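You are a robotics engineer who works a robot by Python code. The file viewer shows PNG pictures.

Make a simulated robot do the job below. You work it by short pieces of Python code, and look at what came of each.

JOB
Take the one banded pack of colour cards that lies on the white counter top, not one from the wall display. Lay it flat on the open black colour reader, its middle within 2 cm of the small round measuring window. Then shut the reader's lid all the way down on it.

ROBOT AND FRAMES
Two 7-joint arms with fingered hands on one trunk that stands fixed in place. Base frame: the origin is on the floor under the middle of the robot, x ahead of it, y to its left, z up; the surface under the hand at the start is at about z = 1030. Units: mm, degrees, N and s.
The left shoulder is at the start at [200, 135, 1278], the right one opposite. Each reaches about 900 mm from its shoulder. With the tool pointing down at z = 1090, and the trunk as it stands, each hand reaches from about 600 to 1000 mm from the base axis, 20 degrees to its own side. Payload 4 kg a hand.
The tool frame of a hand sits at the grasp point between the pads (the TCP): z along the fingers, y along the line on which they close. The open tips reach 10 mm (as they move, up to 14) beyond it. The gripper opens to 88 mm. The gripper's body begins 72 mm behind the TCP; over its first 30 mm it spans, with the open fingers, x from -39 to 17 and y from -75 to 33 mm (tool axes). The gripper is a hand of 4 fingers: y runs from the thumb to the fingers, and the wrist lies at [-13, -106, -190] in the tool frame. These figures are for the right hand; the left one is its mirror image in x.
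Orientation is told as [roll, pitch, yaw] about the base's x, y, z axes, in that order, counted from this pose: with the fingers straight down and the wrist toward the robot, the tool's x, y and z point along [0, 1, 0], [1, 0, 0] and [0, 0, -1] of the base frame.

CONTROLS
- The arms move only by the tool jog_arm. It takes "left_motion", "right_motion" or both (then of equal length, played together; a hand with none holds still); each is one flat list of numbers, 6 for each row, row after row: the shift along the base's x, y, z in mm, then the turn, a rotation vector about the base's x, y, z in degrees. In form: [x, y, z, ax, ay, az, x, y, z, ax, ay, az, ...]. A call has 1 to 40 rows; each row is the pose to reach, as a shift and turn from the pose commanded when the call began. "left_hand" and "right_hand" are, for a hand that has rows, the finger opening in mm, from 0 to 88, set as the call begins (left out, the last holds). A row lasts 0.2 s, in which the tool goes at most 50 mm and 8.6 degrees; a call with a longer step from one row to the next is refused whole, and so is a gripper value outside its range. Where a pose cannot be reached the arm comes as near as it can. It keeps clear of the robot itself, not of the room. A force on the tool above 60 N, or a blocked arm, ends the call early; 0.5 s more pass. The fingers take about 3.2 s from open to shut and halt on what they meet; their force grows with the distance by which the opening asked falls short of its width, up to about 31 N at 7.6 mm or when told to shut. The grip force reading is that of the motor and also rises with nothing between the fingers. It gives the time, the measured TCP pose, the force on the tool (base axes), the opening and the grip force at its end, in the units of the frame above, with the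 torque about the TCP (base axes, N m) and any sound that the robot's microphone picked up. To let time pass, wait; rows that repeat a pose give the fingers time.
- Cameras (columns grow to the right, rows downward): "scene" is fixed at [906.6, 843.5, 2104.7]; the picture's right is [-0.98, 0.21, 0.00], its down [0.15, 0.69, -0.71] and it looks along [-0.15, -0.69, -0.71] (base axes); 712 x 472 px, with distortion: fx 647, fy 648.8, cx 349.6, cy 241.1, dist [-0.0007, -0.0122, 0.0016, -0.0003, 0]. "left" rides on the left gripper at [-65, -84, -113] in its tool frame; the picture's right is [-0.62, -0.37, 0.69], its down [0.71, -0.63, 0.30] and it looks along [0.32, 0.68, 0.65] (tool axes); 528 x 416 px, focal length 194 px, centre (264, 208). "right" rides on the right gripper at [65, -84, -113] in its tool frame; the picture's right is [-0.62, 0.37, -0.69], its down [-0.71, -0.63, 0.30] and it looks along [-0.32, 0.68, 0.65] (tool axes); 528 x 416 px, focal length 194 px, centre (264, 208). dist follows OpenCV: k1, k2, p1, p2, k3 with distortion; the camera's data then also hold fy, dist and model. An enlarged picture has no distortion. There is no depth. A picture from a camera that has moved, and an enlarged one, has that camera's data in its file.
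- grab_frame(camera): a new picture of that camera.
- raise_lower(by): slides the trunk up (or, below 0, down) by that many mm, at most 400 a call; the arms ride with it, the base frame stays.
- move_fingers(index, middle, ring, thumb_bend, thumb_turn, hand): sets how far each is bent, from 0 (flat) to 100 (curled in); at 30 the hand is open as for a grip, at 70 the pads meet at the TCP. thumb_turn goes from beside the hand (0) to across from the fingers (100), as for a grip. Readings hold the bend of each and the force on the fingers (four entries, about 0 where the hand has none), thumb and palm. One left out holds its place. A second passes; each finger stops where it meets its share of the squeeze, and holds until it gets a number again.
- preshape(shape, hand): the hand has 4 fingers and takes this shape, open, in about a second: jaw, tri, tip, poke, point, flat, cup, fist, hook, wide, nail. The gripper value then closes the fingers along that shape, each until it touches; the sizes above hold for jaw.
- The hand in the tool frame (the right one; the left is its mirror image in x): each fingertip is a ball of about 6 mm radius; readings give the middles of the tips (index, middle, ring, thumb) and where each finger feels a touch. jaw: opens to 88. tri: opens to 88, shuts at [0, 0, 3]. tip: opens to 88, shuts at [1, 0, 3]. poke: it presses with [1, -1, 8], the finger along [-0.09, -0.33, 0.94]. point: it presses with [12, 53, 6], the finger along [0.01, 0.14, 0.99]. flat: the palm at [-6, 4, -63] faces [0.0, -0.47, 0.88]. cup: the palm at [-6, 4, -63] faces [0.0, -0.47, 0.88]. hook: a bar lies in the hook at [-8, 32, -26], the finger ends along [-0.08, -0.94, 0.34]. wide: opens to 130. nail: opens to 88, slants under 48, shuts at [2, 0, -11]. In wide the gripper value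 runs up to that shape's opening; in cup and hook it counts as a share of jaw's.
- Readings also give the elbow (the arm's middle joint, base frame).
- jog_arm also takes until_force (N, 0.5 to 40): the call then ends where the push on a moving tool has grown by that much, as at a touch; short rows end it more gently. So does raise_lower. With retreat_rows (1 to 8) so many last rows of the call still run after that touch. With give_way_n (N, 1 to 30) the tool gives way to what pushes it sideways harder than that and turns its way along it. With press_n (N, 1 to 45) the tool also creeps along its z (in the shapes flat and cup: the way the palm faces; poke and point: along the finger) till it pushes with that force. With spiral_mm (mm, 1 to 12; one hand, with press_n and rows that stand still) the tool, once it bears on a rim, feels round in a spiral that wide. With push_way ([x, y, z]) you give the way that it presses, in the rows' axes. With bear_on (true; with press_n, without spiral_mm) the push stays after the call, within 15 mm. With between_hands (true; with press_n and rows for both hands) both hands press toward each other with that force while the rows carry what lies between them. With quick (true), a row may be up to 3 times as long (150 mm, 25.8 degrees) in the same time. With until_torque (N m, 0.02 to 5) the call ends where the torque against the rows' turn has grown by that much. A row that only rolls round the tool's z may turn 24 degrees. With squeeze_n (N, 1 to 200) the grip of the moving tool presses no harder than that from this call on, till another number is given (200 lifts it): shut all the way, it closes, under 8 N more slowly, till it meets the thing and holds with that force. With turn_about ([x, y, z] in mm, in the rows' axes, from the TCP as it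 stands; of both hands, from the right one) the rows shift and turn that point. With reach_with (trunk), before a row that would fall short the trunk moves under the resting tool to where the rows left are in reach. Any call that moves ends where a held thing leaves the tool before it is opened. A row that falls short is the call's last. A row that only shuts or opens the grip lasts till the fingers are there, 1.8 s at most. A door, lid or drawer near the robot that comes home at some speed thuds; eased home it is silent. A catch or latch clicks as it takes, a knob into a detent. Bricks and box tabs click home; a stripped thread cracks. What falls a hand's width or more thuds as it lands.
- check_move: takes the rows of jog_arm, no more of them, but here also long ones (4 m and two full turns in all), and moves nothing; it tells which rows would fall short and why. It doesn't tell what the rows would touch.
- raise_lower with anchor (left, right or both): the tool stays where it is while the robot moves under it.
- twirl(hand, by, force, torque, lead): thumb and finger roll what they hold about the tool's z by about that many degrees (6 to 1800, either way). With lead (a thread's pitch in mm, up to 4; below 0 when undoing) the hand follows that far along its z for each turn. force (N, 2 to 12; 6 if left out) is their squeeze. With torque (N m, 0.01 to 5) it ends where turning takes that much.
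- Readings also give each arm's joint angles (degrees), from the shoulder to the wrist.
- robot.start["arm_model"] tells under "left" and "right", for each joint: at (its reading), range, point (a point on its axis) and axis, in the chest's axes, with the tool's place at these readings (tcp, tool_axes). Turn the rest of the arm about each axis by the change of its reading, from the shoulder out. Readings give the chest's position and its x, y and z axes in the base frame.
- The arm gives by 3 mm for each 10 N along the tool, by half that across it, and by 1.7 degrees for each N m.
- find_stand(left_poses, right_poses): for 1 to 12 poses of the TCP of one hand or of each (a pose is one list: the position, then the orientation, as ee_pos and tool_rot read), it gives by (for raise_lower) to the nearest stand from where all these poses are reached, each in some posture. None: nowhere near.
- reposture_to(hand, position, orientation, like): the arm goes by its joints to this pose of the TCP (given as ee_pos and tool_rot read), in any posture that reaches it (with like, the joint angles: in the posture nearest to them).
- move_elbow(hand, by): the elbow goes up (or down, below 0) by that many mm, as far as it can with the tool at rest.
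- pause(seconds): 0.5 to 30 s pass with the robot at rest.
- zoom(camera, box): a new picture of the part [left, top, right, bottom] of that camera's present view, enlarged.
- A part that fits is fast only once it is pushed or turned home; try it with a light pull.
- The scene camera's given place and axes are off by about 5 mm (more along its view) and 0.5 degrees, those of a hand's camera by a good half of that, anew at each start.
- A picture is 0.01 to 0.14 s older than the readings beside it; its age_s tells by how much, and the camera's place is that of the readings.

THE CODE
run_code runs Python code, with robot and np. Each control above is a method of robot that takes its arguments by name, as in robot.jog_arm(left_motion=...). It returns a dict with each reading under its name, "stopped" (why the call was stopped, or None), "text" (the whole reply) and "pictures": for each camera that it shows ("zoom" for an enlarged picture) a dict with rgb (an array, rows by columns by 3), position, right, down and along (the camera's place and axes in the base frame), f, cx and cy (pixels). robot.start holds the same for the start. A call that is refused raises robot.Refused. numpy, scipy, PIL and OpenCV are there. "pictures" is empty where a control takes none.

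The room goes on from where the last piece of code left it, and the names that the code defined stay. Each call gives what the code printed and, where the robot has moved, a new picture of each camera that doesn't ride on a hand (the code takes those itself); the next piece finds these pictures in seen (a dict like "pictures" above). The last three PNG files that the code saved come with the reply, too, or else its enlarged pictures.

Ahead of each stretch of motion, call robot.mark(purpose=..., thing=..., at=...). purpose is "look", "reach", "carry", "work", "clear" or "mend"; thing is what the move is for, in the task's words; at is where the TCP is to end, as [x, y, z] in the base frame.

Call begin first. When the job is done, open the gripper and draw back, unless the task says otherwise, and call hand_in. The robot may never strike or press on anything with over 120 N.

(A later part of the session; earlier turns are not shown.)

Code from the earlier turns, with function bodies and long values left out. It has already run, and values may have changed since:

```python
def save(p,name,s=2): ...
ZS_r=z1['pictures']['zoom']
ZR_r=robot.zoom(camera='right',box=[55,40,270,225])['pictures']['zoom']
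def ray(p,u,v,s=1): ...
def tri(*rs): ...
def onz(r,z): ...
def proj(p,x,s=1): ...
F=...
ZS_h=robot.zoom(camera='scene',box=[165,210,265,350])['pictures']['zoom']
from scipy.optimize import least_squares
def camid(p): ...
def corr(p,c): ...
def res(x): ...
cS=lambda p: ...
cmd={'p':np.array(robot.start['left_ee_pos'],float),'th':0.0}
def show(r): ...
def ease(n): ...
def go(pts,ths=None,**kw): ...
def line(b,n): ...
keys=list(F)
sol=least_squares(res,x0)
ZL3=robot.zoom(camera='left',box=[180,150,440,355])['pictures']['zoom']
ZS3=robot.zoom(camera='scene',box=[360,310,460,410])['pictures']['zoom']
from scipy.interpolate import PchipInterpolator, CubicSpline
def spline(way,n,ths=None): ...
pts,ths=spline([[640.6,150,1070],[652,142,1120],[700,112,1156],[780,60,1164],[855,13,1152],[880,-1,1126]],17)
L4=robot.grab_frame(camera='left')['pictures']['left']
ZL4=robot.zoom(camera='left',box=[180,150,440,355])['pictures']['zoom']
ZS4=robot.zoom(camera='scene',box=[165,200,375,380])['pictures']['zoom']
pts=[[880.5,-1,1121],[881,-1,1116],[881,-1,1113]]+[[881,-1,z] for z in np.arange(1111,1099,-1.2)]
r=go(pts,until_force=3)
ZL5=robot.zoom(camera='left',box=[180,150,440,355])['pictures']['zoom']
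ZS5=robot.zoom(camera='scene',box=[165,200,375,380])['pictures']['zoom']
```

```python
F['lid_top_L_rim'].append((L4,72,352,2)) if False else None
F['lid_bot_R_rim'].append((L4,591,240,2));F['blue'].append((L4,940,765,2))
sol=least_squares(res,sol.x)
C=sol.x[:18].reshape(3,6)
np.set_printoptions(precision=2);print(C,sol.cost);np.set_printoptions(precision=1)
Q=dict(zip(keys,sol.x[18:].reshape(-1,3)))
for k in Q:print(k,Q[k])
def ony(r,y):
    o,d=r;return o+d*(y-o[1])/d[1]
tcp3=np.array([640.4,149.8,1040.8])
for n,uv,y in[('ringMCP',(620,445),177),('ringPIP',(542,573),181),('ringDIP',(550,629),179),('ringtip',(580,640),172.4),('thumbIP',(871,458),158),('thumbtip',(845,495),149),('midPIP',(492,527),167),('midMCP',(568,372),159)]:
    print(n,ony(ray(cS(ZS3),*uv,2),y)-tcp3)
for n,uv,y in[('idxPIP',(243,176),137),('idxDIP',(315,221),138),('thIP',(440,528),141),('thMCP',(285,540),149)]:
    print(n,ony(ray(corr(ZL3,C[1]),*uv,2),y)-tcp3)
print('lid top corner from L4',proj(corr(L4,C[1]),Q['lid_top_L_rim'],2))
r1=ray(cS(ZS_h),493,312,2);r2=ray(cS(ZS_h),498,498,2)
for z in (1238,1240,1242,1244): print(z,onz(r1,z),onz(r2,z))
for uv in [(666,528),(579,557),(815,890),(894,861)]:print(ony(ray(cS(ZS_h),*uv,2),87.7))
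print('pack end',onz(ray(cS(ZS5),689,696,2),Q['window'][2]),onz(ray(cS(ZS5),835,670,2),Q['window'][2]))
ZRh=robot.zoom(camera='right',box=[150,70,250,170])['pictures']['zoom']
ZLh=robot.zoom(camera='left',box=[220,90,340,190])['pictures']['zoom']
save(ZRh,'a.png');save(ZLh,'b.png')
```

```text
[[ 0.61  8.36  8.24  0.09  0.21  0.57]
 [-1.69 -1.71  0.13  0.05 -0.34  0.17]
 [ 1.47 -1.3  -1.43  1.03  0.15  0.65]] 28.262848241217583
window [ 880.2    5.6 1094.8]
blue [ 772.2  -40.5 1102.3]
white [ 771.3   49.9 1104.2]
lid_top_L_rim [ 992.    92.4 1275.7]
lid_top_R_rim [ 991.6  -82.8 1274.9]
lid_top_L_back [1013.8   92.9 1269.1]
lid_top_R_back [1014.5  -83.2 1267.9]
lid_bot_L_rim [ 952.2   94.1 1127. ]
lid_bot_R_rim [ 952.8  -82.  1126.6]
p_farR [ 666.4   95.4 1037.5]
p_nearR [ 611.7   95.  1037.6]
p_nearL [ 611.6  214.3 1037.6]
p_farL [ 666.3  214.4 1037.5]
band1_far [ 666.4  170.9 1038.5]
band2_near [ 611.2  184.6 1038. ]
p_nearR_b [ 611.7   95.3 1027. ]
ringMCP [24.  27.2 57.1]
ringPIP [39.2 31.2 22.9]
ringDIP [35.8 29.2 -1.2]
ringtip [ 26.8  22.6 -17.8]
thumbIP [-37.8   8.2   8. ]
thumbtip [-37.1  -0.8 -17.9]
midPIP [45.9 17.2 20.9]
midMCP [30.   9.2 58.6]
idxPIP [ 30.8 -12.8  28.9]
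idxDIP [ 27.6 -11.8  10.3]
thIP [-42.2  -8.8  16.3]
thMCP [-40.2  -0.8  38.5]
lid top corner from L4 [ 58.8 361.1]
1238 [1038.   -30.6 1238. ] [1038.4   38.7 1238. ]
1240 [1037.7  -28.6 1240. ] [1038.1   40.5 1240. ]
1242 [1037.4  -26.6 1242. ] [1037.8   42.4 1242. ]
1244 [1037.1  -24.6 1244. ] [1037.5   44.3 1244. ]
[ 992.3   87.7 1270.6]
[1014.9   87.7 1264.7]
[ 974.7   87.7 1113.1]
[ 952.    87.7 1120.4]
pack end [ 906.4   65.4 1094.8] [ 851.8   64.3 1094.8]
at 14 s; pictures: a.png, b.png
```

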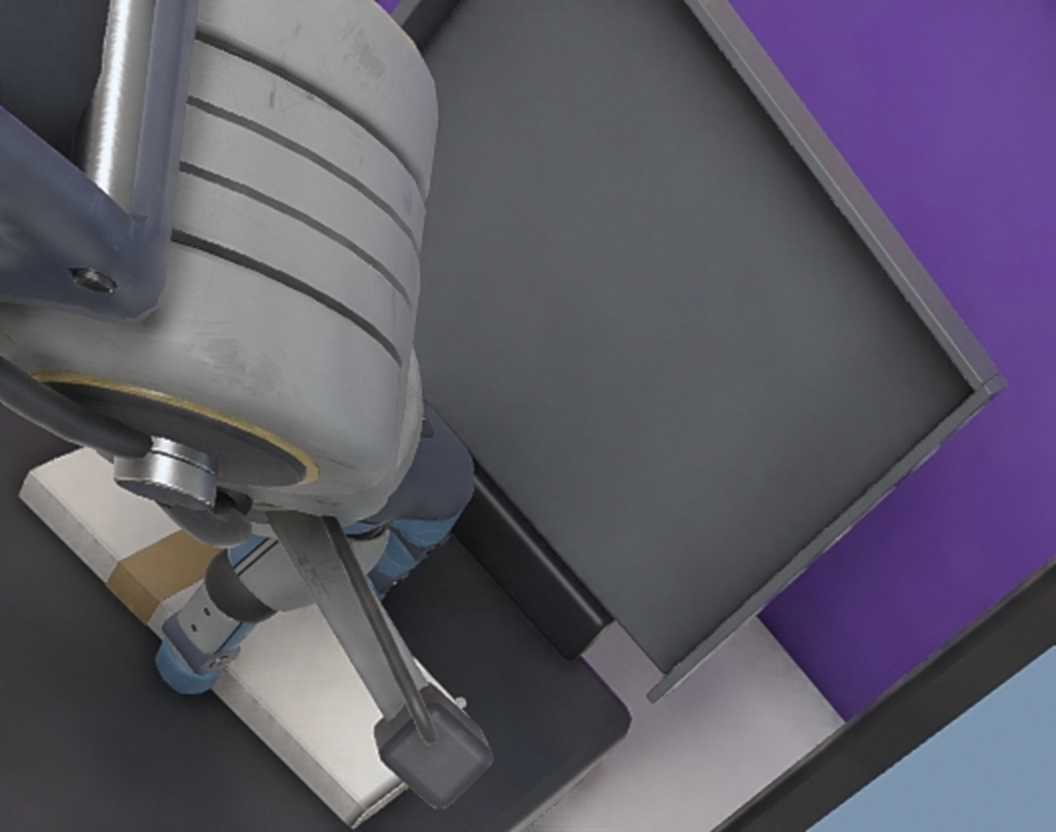

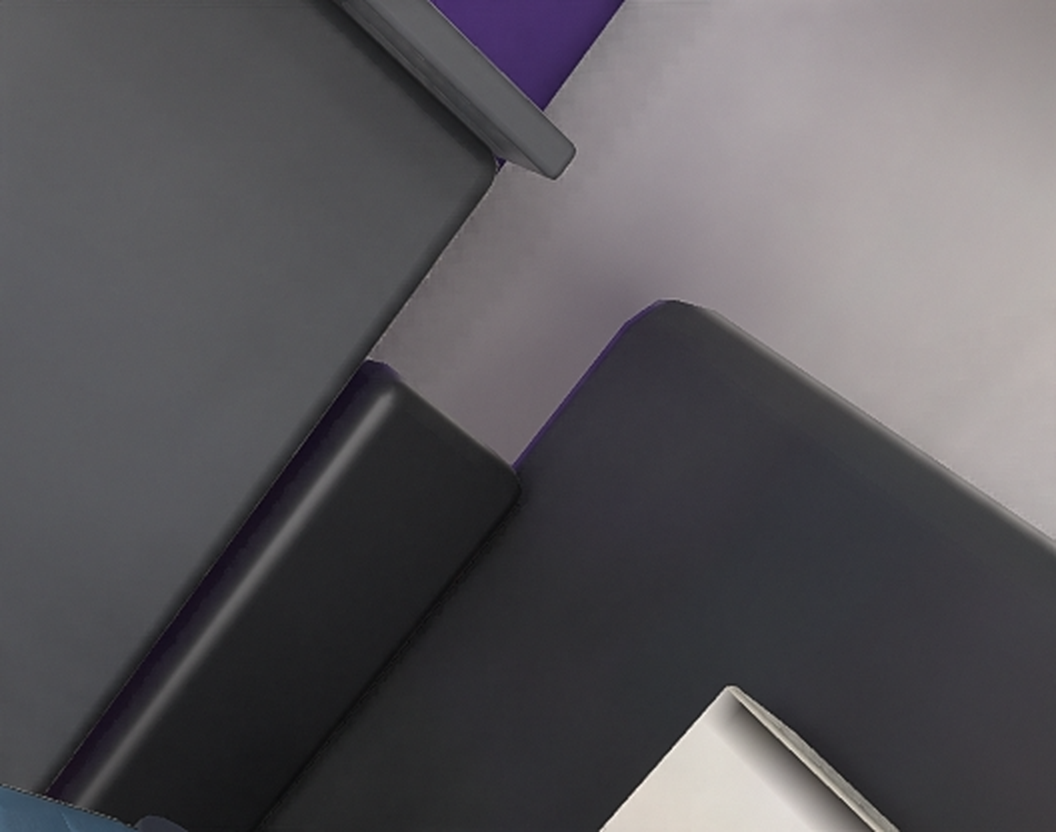

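```python
H=np.array([974,1119.5])
def er(a):a=np.radians(a);return np.array([-np.cos(a),np.sin(a)])
def en(a):a=np.radians(a);return np.array([np.sin(a),np.cos(a)])
def lidpt(a,r_,n_):return H+r_*er(a)+n_*en(a)
def ty(t):t=np.radians(t);return np.array([np.cos(t),np.sin(t)])
def tu(t):t=np.radians(t);return np.array([-np.sin(t),np.cos(t)])
def dens(pl,k=15):
    return np.concatenate([np.linspace(a,b,k) for a,b in zip(pl[:-1],pl[1:])])
def handpts(xz,t,g):
    h=g/2+6;d=h-31
    f=[(h,-3),(35+0.8*d,13),(38+0.5*d,35),(24,70),(0,68)]
    th=[(-h-1,-3),(-39-0.75*d,18),(-42-0.4*d,45),(-35,75)]
    W=lambda L:dens([np.array(xz)+a*ty(t)+b*tu(t) for a,b in L])
    return W(f),W(th)
def lidpts(a):
    return dens([lidpt(a,3,1),lidpt(a,157,1),lidpt(a,157,-22.4),lidpt(a,154,-22.4),lidpt(a,154,-2),lidpt(a,3,-2)],120),lidpt(a,134,31)
from scipy.spatial.distance import cdist
def clear(xz,t,g,a):
    f,th=handpts(xz,t,g);l,b=lidpts(a)
    return np.array([cdist(f,l).min()-7,cdist(th,l).min()-8,cdist(f,[b]).min()-12.5,th[:,1].min()-7.5-1096.6])
sv=dict(cmd);cmd['p']=np.array([880.5,-2,1130.])
pts,ths=spline([[888,-5,1195],[913,-9,1262],[955,-12,1294],[992,-12,1286]],11,[8,16,20,22])
cmd.update(sv)
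for p,t in zip(pts,ths):print(p,round(t,1),clear(p[[0,2]],t,66,105))
rows=[]
for p,t in list(zip(pts,ths))+[([1003,-12,1247],22)]: rows+=[float(a) for a in np.array(p)-cmd['p']]+[0,-float(t),0]
print(robot.check_move(left_motion=rows)['text'])
print(clear([1002,1248],22,38,105))
```

```text
[ 880.8   -2.4 1140.4] 1.3 [ 48.2 124.7 120.8  32.4]
[ 882.1   -3.1 1156.5] 3.3 [ 51.4 125.5 113.2  47.1]
[ 885.    -4.1 1177.3] 5.8 [ 54.4 127.3 105.5  66.2]
[ 889.3   -5.3 1201.6] 8.8 [ 57.2 128.5  99.6  88.4]
[ 897.1   -6.9 1229.1] 12.1 [ 53.7 126.9  90.5 113.7]
[ 908.7   -8.5 1255. ] 15.2 [ 39.2 117.6  81.5 137.6]
[ 924.9  -10.3 1276.7] 17.6 [ 24.2  97.2  75.3 157.6]
[ 946.5  -11.8 1292.3] 19.4 [ 19.9  74.5  69.6 172.1]
[ 965.6  -12.  1293.6] 20.7 [ 22.3  55.   60.3 172.5]
[ 981.4  -12.  1290.5] 21.5 [ 23.8  39.   51.7 168.9]
[ 992.  -12. 1286.] 22.0 [ 23.2  28.6  45.2 164.1]
every row is in reach
left fingertips at the last pose, as now bent (base frame): [[1032.0, -17.0, 1257.0], [1032.0, -3.0, 1257.0], [1031.0, 11.0, 1260.0], [973.0, -12.0, 1233.0]]
[  2.5  15.2   5.9 131.4]
at 14 s; pictures: scene
```

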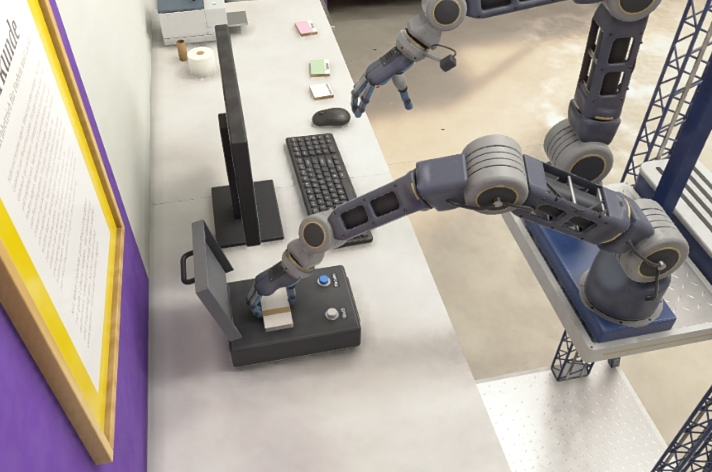

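```python
robot.mark(purpose='clear',thing='banded pack of colour cards',at=[880.5,-2,1108])
r=go([cmd['p']],left_hand=66)
print(r['left_finger_gap'],r['left_finger forces'],r['stopped'])
assert r['left_finger_gap']>62
robot.mark(purpose='reach',thing="colour reader's lid",at=[1003,-12,1248])
pts,ths=spline([[880.6,-2,1135],[888,-5,1195],[913,-9,1258],[955,-12,1289],[998,-12,1277]],14,[1,8,16,20,22])
print([round(clear(p[[0,2]],t,66,105)[:3].min(),1) for p,t in zip(pts,ths)])
r=go(pts,ths)
print(r['text'].split('right_ee_pos')[0], r['stopped'],r['chest position'])
L6=robot.grab_frame(camera='left')['pictures']['left']
ZR6=robot.zoom(camera='right',box=[130,30,290,170])['pictures']['zoom']
ZS6=robot.zoom(camera='scene',box=[165,200,375,380])['pictures']['zoom']
save(L6,'a.png');save(ZR6,'b.png');save(ZS6,'c.png')
```

```text
68.9 [0.1, 0.6, 0.0, 0.0, 0.0, 0.1] None
[np.float64(44.3), np.float64(46.1), np.float64(49.1), np.float64(52.7), np.float64(55.5), np.float64(57.4), np.float64(51.0), np.float64(37.5), np.float64(22.6), np.float64(15.3), np.float64(16.5), np.float64(18.6), np.float64(18.2), np.float64(19.6)]
t: 18.6
left_ee_pos: [998.0, -10.0, 1279.2]
left_tool_rot: [0.1, -22.0, -0.1]
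left_force: [0.8, -0.6, 0.2]
left_ft_torque: [0.0, 0.01, -0.01]
left_finger_gap: 67.2
left_finger_force: 0.0
left_shape: jaw
left_bend: [40.0, 40.0, 40.0, 39.0, 99.0]
left_finger forces: [0.0, 0.0, 0.0, 0.1, 0.0, 0.1]
left_fingertips: [[-4.8, 38.5, 2.5], [9.0, 39.1, 2.8], [22.6, 40.5, -0.3], [-0.3, -40.2, 3.6]]
left_joint angles: [-4.9, 57.2, 19.0, 46.1, 125.0, -26.2, -134.4]
left_elbow: [518.4, 95.3, 1444.2]
 None [202.4, -1.3, 1277.9]
at 19 s; pictures: scene, a.png, b.png, c.png
```

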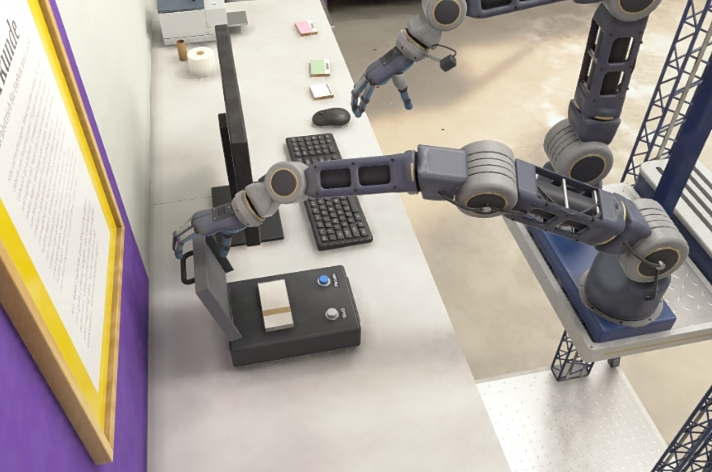

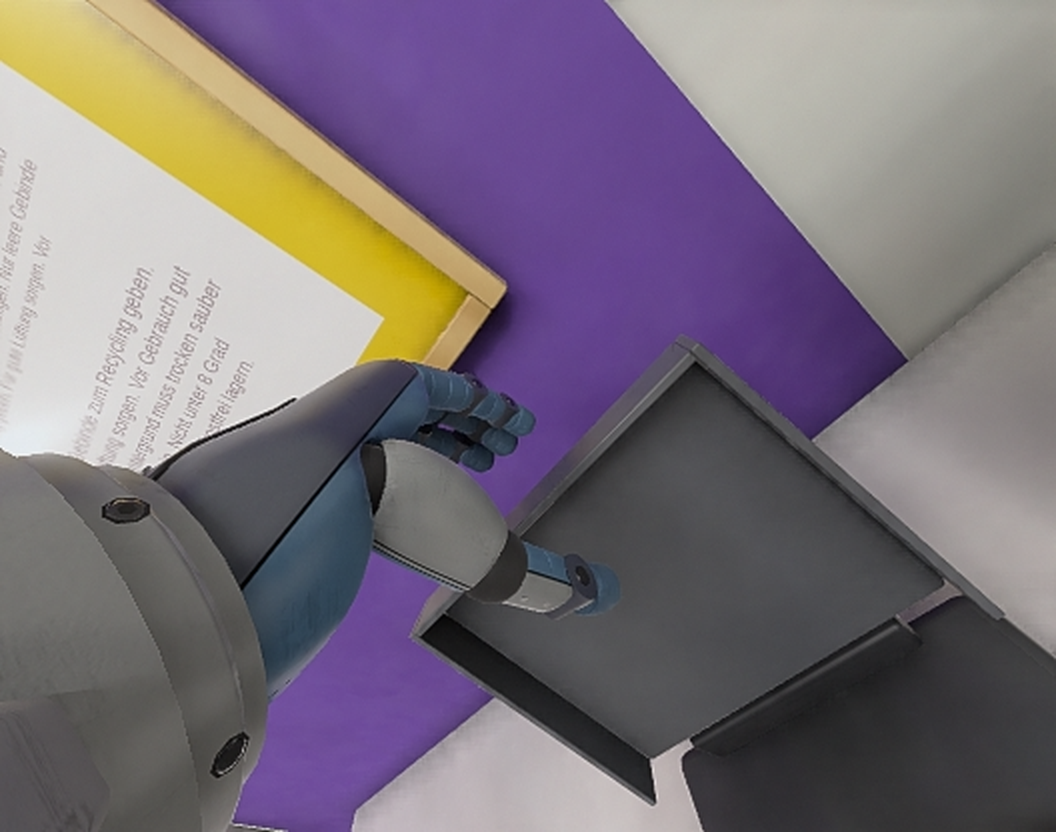

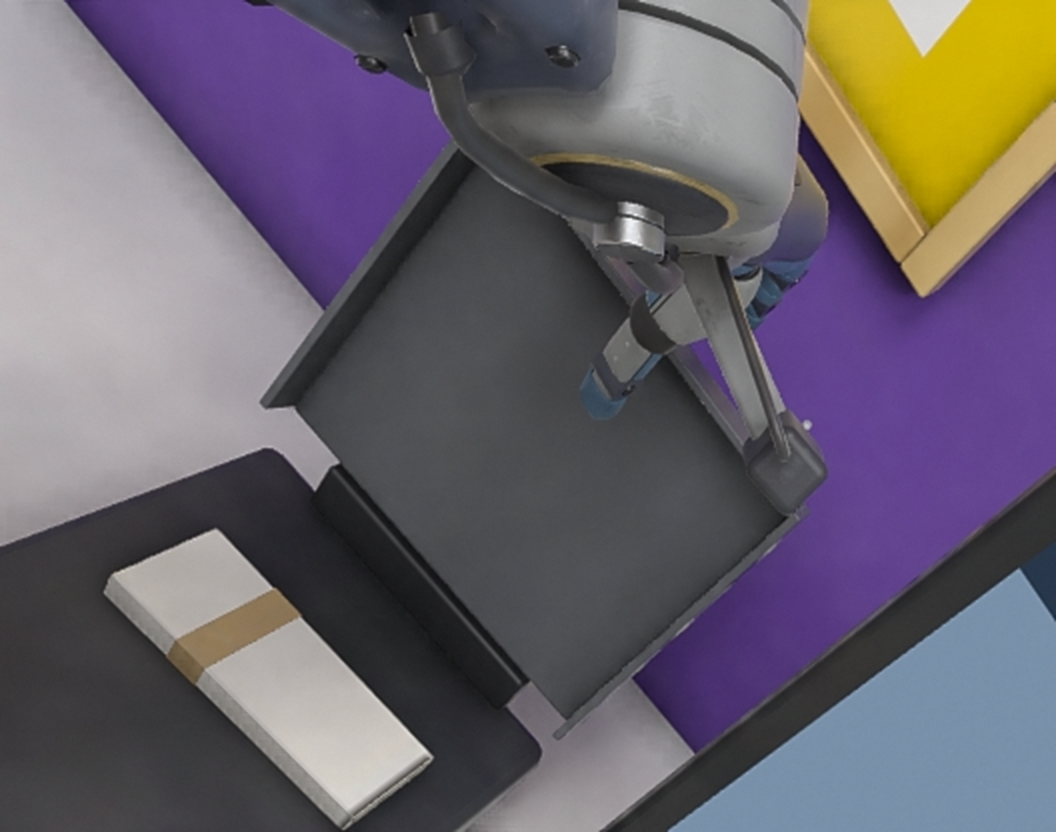

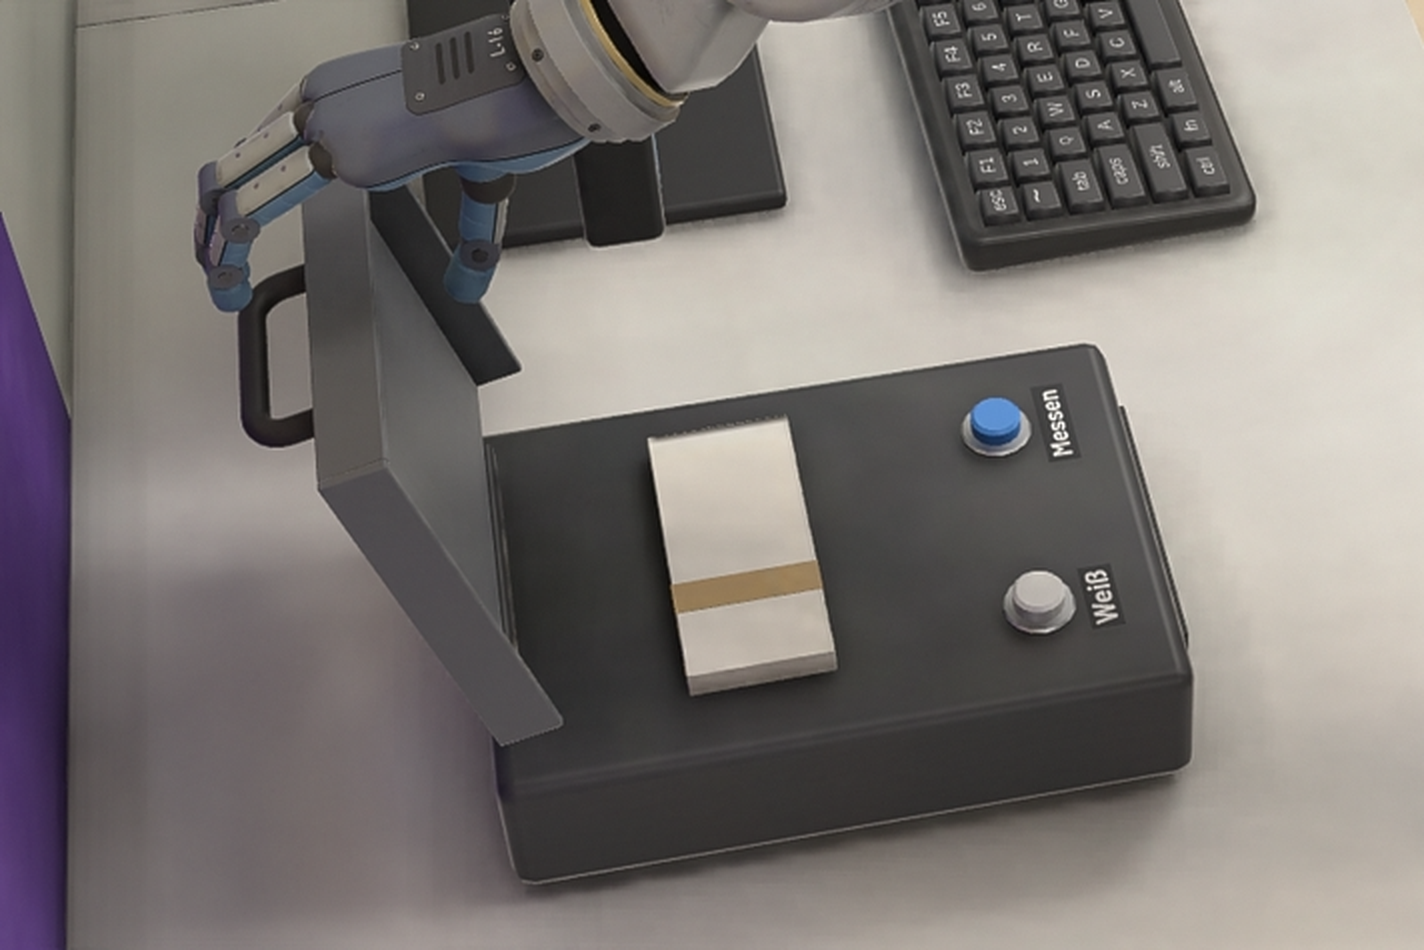

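```python
zt=Q['window'][2]+10.5
cs=np.array([onz(ray(cS(ZS6),*uv,2),zt) for uv in[(648,436),(787,416),(835,651),(689,677)]])
print('pack mid',cs.mean(0),'window',onz(ray(cS(ZS_r),369.5,281),Q['window'][2]))
cs=np.array([onz(ray(corr(ZR6,C[2]),*uv,2),zt) for uv in[(216,529),(433,758),(349,817),(109,577)]])
print('pack mid R',cs.mean(0),onz(ray(corr(ZR_r,C[2]),549,473,2),Q['window'][2]))
obs={'lid_top_R_rim':(692,341),'lid_top_L_rim':(413,637),'lid_bot_L_rim':(655,805),'lid_bot_R_rim':(1005,612)}
for cam in (L6,corr(L6,C[1])):
    s_=least_squares(lambda t:np.concatenate([proj(cam,Q[k]+t,2)-obs[k] for k in obs]),np.zeros(3))
    print(s_.x,s_.fun)
def tipw(r,i):
    t=-r['left_tool_rot'][1];a=r['left_fingertips'][i];xz=a[1]*ty(t)-a[2]*tu(t)
    return np.array(r['left_ee_pos'])+[xz[0],a[0],xz[1]]
print(tipw(r,2),onz(ray(cS(ZS6),232,292,2),tipw(r,2)[2]))
print(tipw(r,3),onz(ray(cS(ZS6),466,281,2),tipw(r,3)[2]), tri(ray(cS(ZS6),466,281,2),ray(corr(ZR6,C[2]),602,398,2)))
```

```text
pack mid [ 879.3    4.3 1105.3] window [ 880.2    6.  1094.8]
pack mid R [ 878.7    4.8 1105.3] [ 880.1    5.8 1094.8]
[ 0.5 -2.9  0.9] [ 6.4  0.5 -3.8 -2.9 -2.7 -0.2 -2.4  1.8]
[-0.3 -4.   1.6] [ 5.4  0.6 -3.2 -4.6 -3.  -0.3 -1.6  3. ]
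[1035.4   12.6 1294.6] [1035.6   23.6 1294.6]
[ 962.1  -10.3 1260.8] [ 961.6    0.3 1260.8] (array([ 962.1,   -5.6, 1255.2]), array([0.3, 0.3]))
at 19 s; pictures: none, as the robot has not moved
```

```python
from scipy.optimize import brentq
def hookpose(a,t,g,rf=141,c=0):
    h=g/2+6
    def pose(n): return lidpt(a,rf,n)-h*ty(t)+3*tu(t)
    n=25
    while clear(pose(n),t,g,a)[0]>c: n-=0.25
    return pose(n)
G=38
thf=PchipInterpolator([0,20,40,60,85,105],[50,48,40,30,22,22])
for a in (105,95,85,75,65,55,45,35,25,15,10):
    t=float(thf(a));xz=hookpose(a,t,G)
    af=a
    while af>0 and clear(xz,t,G,af)[1]>0: af-=0.5
    print(a,round(t,1),xz,clear(xz,t,G,a),'falls to',af)
p0=hookpose(105,22,G,c=2.5)
r=go(line([p0[0],-12,p0[1]],6),left_hand=G)
print(r['left_ee_pos'],r['left_finger_gap'],r['left_finger forces'],r['left_force'],r['stopped'])
if not r['stopped'] and max(r['left_finger forces'])<3:
    A=105+(62-105)*ease(12)
    ths=[float(thf(a)) for a in A];pts=[[q[0],-12,q[1]] for q in (hookpose(a,t,G) for a,t in zip(A,ths))]
    robot.mark(purpose='work',thing="colour reader's lid",at=[float(v) for v in pts[-1]])
    r=go(pts,ths)
    print(r['text'].split('right_ee_pos')[0], r['stopped'],r['text'][-300:])
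L7=robot.grab_frame(camera='left')['pictures']['left']
ZS7=robot.zoom(camera='scene',box=[165,200,375,380])['pictures']['zoom']
save(L7,'a.png');save(ZS7,'c.png')
```

```text
105 22.0 [ 999.7 1245.5] [ -0.2  16.7   5.9 128.9] falls to 96.0
95 22.0 [ 972.4 1252.5] [ -0.2  24.9   9.2 135.8] falls to 83.5
85 22.0 [ 945.1 1254.1] [ -0.2  24.   11.8 137.4] falls to 75.0
75 23.9 [ 920.9 1250.3] [ -0.2  20.1  11.8 133. ] falls to 67.0
65 27.9 [ 897.9 1241.5] [ -0.2  17.4  11.8 122.6] falls to 58.0
55 32.3 [ 876.7 1228.6] [ -0.2  15.1  11.7 108.1] falls to 49.0
45 37.6 [ 858.1 1211.8] [-0.2 13.4 11.5 89.5] falls to 40.0
35 42.4 [ 842.4 1192.1] [-0.2 11.7 11.1 68.3] falls to 30.5
25 46.7 [ 830.2 1170. ] [-0.2 10.3 10.4 44.9] falls to 21.0
15 48.8 [ 821.1 1146.7] [-0.2  8.9  9.  21. ] falls to 0.0
10 49.4 [ 817.9 1134.6] [-0.2  9.   8.1  8.8] falls to 0.0
[1002.7, -13.4, 1245.9] 37.6 [0.0, 0.0, 0.0, 0.0, 0.0, 0.0] [1.5, -0.5, 0.8] None
t: 22.8
left_ee_pos: [891.7, -12.5, 1239.5]
left_tool_rot: [0.1, -29.1, -0.4]
left_force: [0.1, -1.1, -0.6]
left_ft_torque: [0.02, -0.02, 0.0]
left_finger_gap: 37.7
left_finger_force: 0.0
left_shape: jaw
left_bend: [53.0, 53.0, 53.0, 53.0, 100.0]
left_finger forces: [0.0, 0.0, 0.0, 0.1, 0.0, 0.0]
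left_fingertips: [[-5.1, 25.1, 3.2], [8.7, 24.9, 3.2], [23.6, 26.1, -0.5], [-0.6, -25.7, 1.9]]
left_joint angles: [-52.0, 55.6, -61.6, 91.8, 139.3, 20.8, -95.9]
left_elbow: [415.7, -87.7, 1467.6]
 None , -5.9, -3.2, 107.9, 7.6, 41.7, -13.0]
right_elbow: [198.8, -137.8, 1640.0]
left joints allow a turn about the tool's z of: [120.0, -110.0]
trunk travel left (down, up): [-733.0, 37.0]
chest position: [201.0, -0.5, 1277.0]
chest axes: [[1.0, 0.0, -0.0014], [0.0, 1.0, 0.0003], [0.0014, -0.0003, 1.0]]
at 23 s; pictures: scene, a.png, c.png
```

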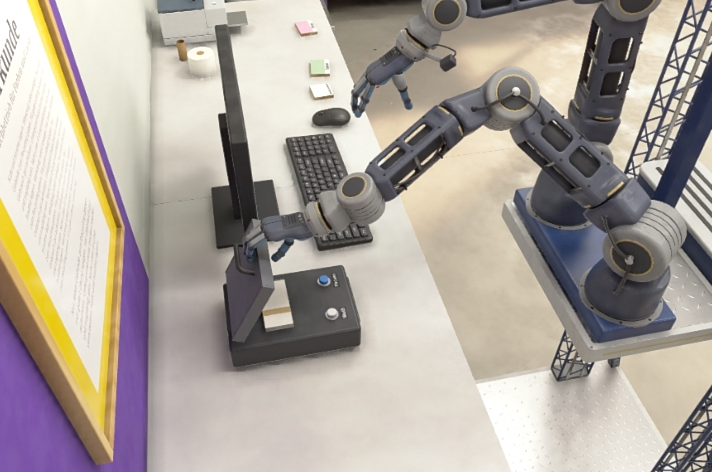

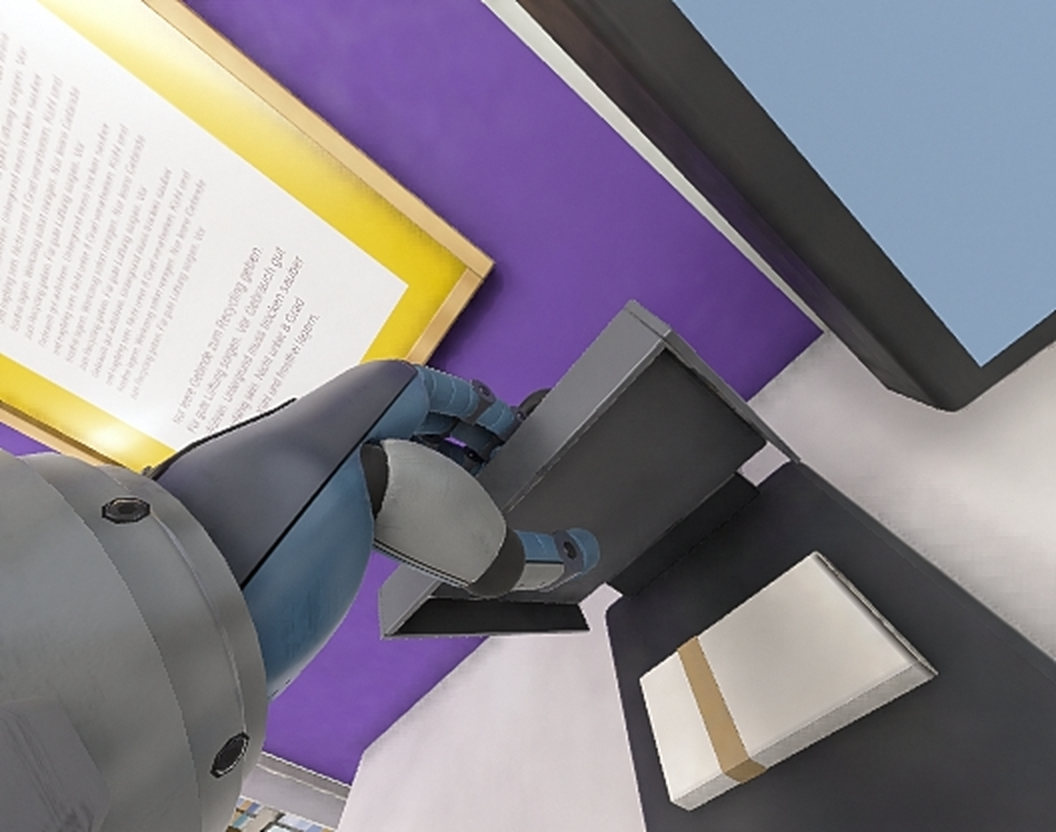

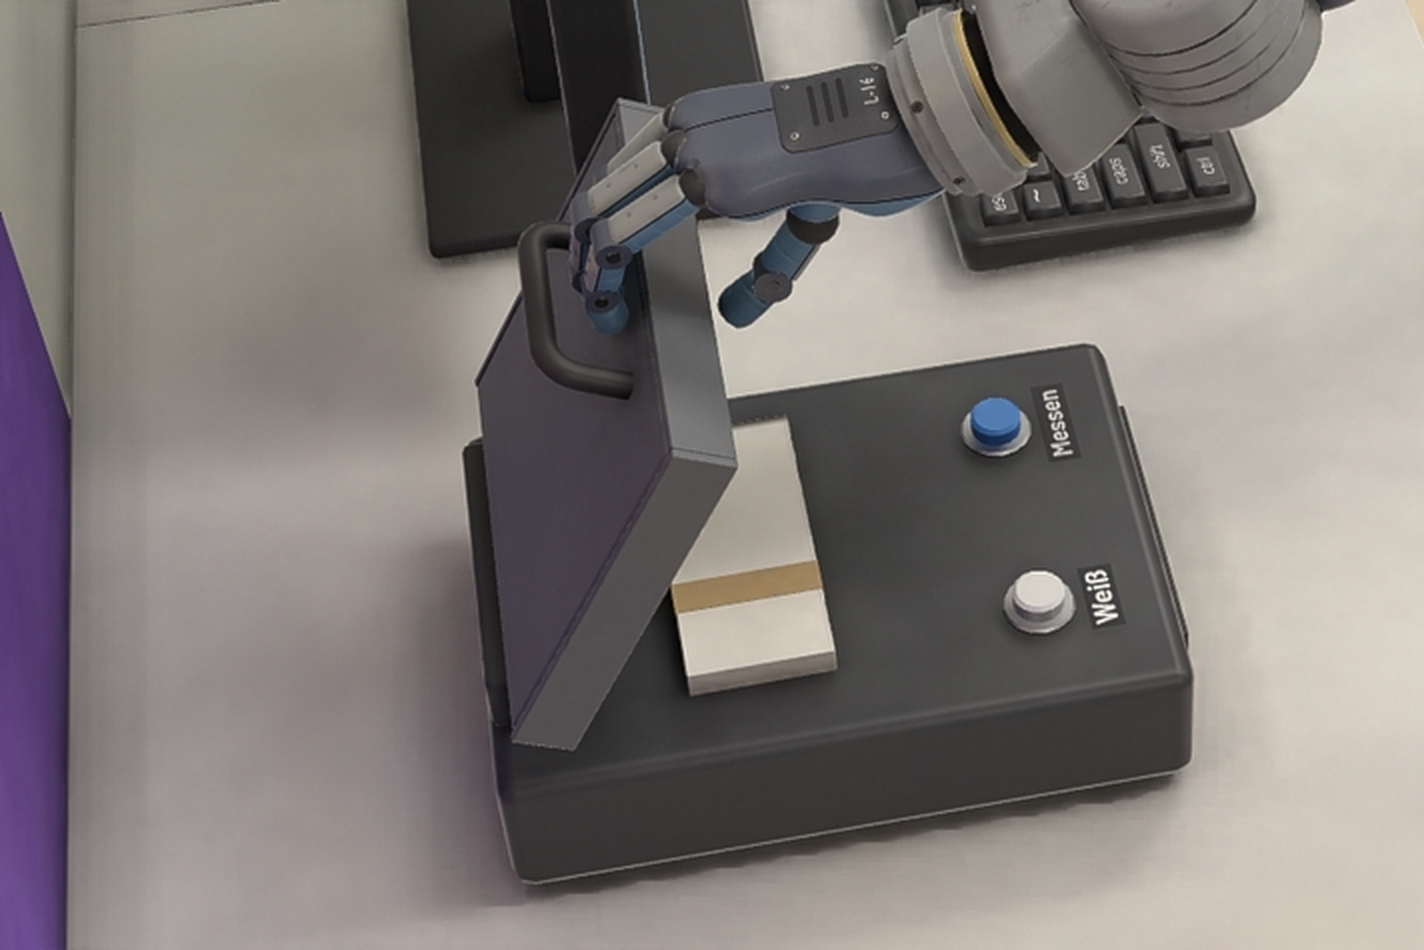

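```python
now=np.array([ony(ray(cS(ZS7),*uv,2),93.2)[[0,2]] for uv in[(672,457),(737,467),(513,741),(574,750)]])
was=np.array([ony(ray(cS(ZS6),*uv,2),93.2)[[0,2]] for uv in[(319,490),(385,466),(503,745),(563,724)]])
print(now,was)
def rot2(p,h,a):
    a=np.radians(a);R=np.array([[np.cos(a),-np.sin(a)],[np.sin(a),np.cos(a)]]);return (p-h)@R.T+h
s_=least_squares(lambda x:(rot2(was,x[:2],x[2])-now).ravel(),[974,1119,43]);print(s_.x,s_.fun)
print('closed',rot2(was,s_.x[:2],105))
thf2=PchipInterpolator([-3,0,8,36,62],[18,18,20,34,29.1])
A=62+(6-62)*ease(14)
ths=[float(thf2(a)) for a in A];pts=[[q[0],-12,q[1]] for q in (hookpose(a,t,G,rf=np.interp(a,[0,25],[146,141])) for a,t in zip(A,ths))]
for a,t,p in zip(A,ths,pts):print(round(a,1),round(t,1),np.array(p),clear([p[0],p[2]],t,G,a))
pe=hookpose(0,18,G,rf=146);print(pe,clear(pe,18,G,0))
rows=[]
for p,t in list(zip(pts,ths))+[([pe[0],-12,pe[1]-4],18)]: rows+=[float(a) for a in np.array(p)-cmd['p']]+[0,-float(t-cmd['th']),0]
print(robot.check_move(left_motion=rows)['text'])
```

```text
[[ 900.8 1258.8]
 [ 880.  1248.9]
 [ 969.9 1121.5]
 [ 949.5 1110.5]] [[1014.1 1268.8]
 [ 992.  1275.4]
 [ 973.6 1120.1]
 [ 951.6 1126.5]]
[ 970.6 1115.9   41.9] [ 0.1 -0.1 -0.1 -0.1  0.1 -0.4 -0.1  0.6]
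closed [[ 811.7 1118.3]
 [ 811.  1095.2]
 [ 965.8 1117.7]
 [ 965.3 1094.8]]
60.1 30.0 [ 887.4  -12.  1235.7] [ -0.2  16.3  11.8 116. ]
57.4 31.1 [ 881.6  -12.  1232.1] [ -0.2  15.6  11.8 112. ]
53.8 32.2 [ 874.3  -12.  1227.1] [ -0.2  14.7  11.7 106.6]
49.5 33.2 [ 865.8  -12.  1220.7] [-0.2 13.4 11.5 99.8]
44.7 33.7 [ 856.8  -12.  1212.8] [-0.2 12.  11.2 91.8]
39.4 34.0 [ 847.6  -12.  1203.6] [-0.2 10.7 10.6 82.5]
34.0 33.8 [ 839.   -12.  1193.3] [-0.2  9.4  9.8 72.3]
28.6 32.0 [ 831.1  -12.  1183. ] [-0.2  8.9  8.4 62.6]
23.3 29.0 [ 823.9  -12.  1173.1] [-0.2 10.6  6.7 53.7]
18.5 25.7 [ 817.6  -12.  1163.8] [-0.2 14.6  5.2 45.7]
14.2 22.9 [ 812.9  -12.  1155.1] [-0.2 18.9  3.9 38.1]
10.6 21.0 [ 809.6  -12.  1147.4] [-0.2 22.3  2.8 31.2]
7.9 20.0 [ 807.5  -12.  1141.2] [-0.2 24.5  2.1 25.4]
6.0 19.3 [ 806.2  -12.  1136.9] [-0.2 25.9  1.6 21.4]
[ 803.3 1122.4] [-0.2 29.5  0.1  7.4]
every row is in reach
left fingertips at the last pose, as now bent (base frame): [[828.0, -17.0, 1124.0], [828.0, -3.0, 1124.0], [828.0, 11.0, 1128.0], [779.0, -12.0, 1110.0]]
at 23 s; pictures: scene
```

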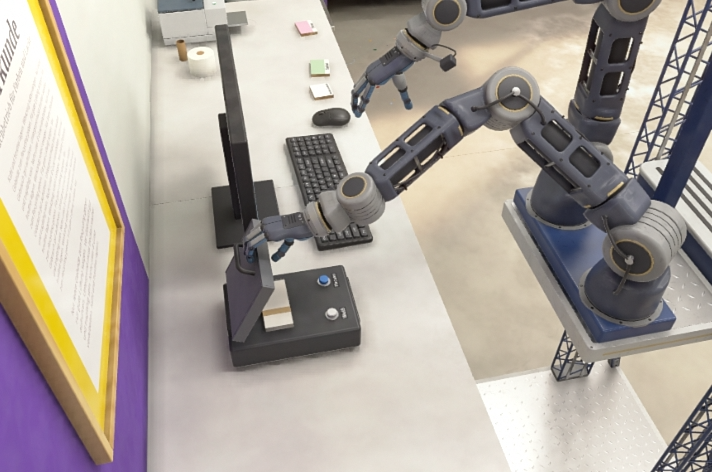

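```python
H=np.array([971.2,1117.7])
def lidpts(a):
    return dens([lidpt(a,5,2.2),lidpt(a,159,2.2),lidpt(a,159,-21),lidpt(a,156,-21),lidpt(a,156,-1),lidpt(a,5,-1)],120),lidpt(a,136.3,33.1)
thf2=PchipInterpolator([-3,0,8,36,62],[20.5,20.5,23,34,29.1])
rff=lambda a:np.interp(a,[0,28,62],[150.5,143.5,141.5])
A=62+(4-62)*ease(15)
ths=[float(thf2(a)) for a in A];pts=[[q[0],-12,q[1]] for q in (hookpose(a,t,G,rf=rff(a)) for a,t in zip(A,ths))]
for a,t,p in zip(A,ths,pts):print(round(a,1),round(t,1),np.array(p),clear([p[0],p[2]],t,G,a))
pe=hookpose(0,20.5,G,rf=150.5);print(pe,clear(pe,20.5,G,0))
robot.mark(purpose='work',thing="colour reader's lid",at=[float(pe[0]),-12,float(pe[1])])
r=go(pts,ths)
print(r['text'].split('right_ee_pos')[0], r['stopped'],r['text'][-200:])
if not r['stopped'] and np.linalg.norm(r['left_force'])<8:
    a=cmd['p'].copy();b=np.array([pe[0],-12,pe[1]])
    pts=[a+(b-a)*s for s in (0.3,0.55,0.75,0.9,1.0)]+[b-[0,0,d] for d in (1,2,3,4)]
    ths=[cmd['th']+(20.5-cmd['th'])*s for s in (0.3,0.55,0.75,0.9,1,1,1,1,1)]
    r=go(pts,ths,until_force=7)
    print(r['text'].split('right_ee_pos')[0], r['stopped'],r['text'][-300:])
L8=robot.grab_frame(camera='left')['pictures']['left']
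ZS8=robot.zoom(camera='scene',box=[215,255,375,375])['pictures']['zoom']
ZR8=robot.zoom(camera='right',box=[55,70,245,225])['pictures']['zoom']
save(L8,'a.png');save(ZR8,'b.png');save(ZS8,'c.png')
```

```text
60.2 29.9 [ 885.5  -12.  1235.2] [ -0.2  16.9  12.1 115.6]
57.7 30.9 [ 880.  -12. 1232.] [ -0.2  16.2  12.  112. ]
54.3 31.9 [ 873.   -12.  1227.6] [ -0.2  15.2  12.  107.2]
50.3 32.8 [ 864.8  -12.  1221.9] [ -0.2  14.   11.8 101.2]
45.8 33.5 [ 855.9  -12.  1214.8] [-0.2 12.5 11.6 93.9]
40.9 33.9 [ 846.7  -12.  1206.4] [-0.2 11.2 11.2 85.3]
35.6 34.0 [ 837.8  -12.  1196.9] [-0.2  9.9 10.6 75.8]
30.4 33.1 [ 829.5  -12.  1186.8] [-0.2  9.2  9.6 65.9]
25.1 31.2 [ 821.5  -12.  1176.7] [-0.2 10.3  8.7 56.6]
20.2 28.8 [ 814.4  -12.  1167. ] [-0.2 13.7  7.7 47.7]
15.7 26.4 [ 808.7  -12.  1157.5] [-0.2 17.8  6.7 39.1]
11.7 24.5 [ 804.5  -12.  1148.7] [-0.2 21.8  5.9 31.1]
8.3 23.1 [ 801.5  -12.  1141.1] [-0.2 24.9  5.2 24. ]
5.8 22.1 [ 799.5  -12.  1135. ] [-0.2 27.1  4.6 18.3]
4.0 21.4 [ 798.3  -12.  1130.8] [-0.2 28.6  4.2 14.4]
[ 796.2 1120.8] [-0.2 31.3  3.3  4.7]
t: 26.2
left_ee_pos: [796.4, -12.7, 1131.9]
left_tool_rot: [0.2, -21.7, 0.1]
left_force: [-6.4, 0.5, 1.1]
left_ft_torque: [0.01, -0.2, 0.06]
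left_finger_gap: 36.7
left_finger_force: 0.0
left_shape: jaw
left_bend: [53.0, 55.0, 53.0, 53.0, 100.0]
left_finger forces: [0.0, 6.8, 0.0, 0.0, 0.0, 0.1]
left_fingertips: [[-5.1, 25.1, 3.2], [9.2, 23.0, 3.6], [23.6, 26.1, -0.5], [-0.6, -25.7, 1.9]]
left_touch: [-, [9.7, 43.0, -10.6], -, -]
left_joint angles: [-63.9, 66.6, -68.0, 111.3, 148.4, 33.7, -94.1]
left_elbow: [378.6, -151.4, 1409.0]
 None  about the tool's z of: [150.0, -330.0]
trunk travel left (down, up): [-733.0, 37.0]
chest position: [201.3, -1.1, 1278.1]
chest axes: [[1.0, 0.0, -0.0011], [0.0, 1.0, 0.0004], [0.0011, -0.0004, 1.0]]
t: 27.9
left_ee_pos: [791.7, -12.5, 1125.4]
left_tool_rot: [0.3, -21.4, 0.1]
left_force: [-7.8, -0.1, 0.5]
left_ft_torque: [0.0, -0.28, 0.04]
left_finger_gap: 37.8
left_finger_force: 0.1
left_shape: jaw
left_bend: [53.0, 51.0, 53.0, 53.0, 100.0]
left_finger forces: [0.0, 9.8, 0.0, 0.0, 0.1, 0.0]
left_fingertips: [[-5.1, 25.1, 3.2], [8.7, 25.8, 4.4], [23.6, 26.1, -0.5], [-0.6, -25.7, 1.9]]
left_touch: [-, [9.0, 45.9, -11.8], -, -]
left_joint angles: [-64.3, 67.4, -67.9, 111.7, 148.9, 33.7, -94.0]
left_elbow: [378.0, -156.0, 1403.8]
 stopped in row 6 (left hand): the force on the tool changed by as much as was asked; the commanded pose now lies on the row's line, as far along as the tool got down, up): [-733.0, 37.0]
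chest position: [201.3, -1.0, 1278.1]
chest axes: [[1.0, 0.0, -0.001], [0.0, 1.0, 0.0003], [0.001, -0.0003, 1.0]]
stopped in row 6 (left hand): the force on the tool changed by as much as was asked; the commanded pose now lies on the row's line, as far along as the tool got
at 28 s; pictures: scene, a.png, b.png, c.png
```

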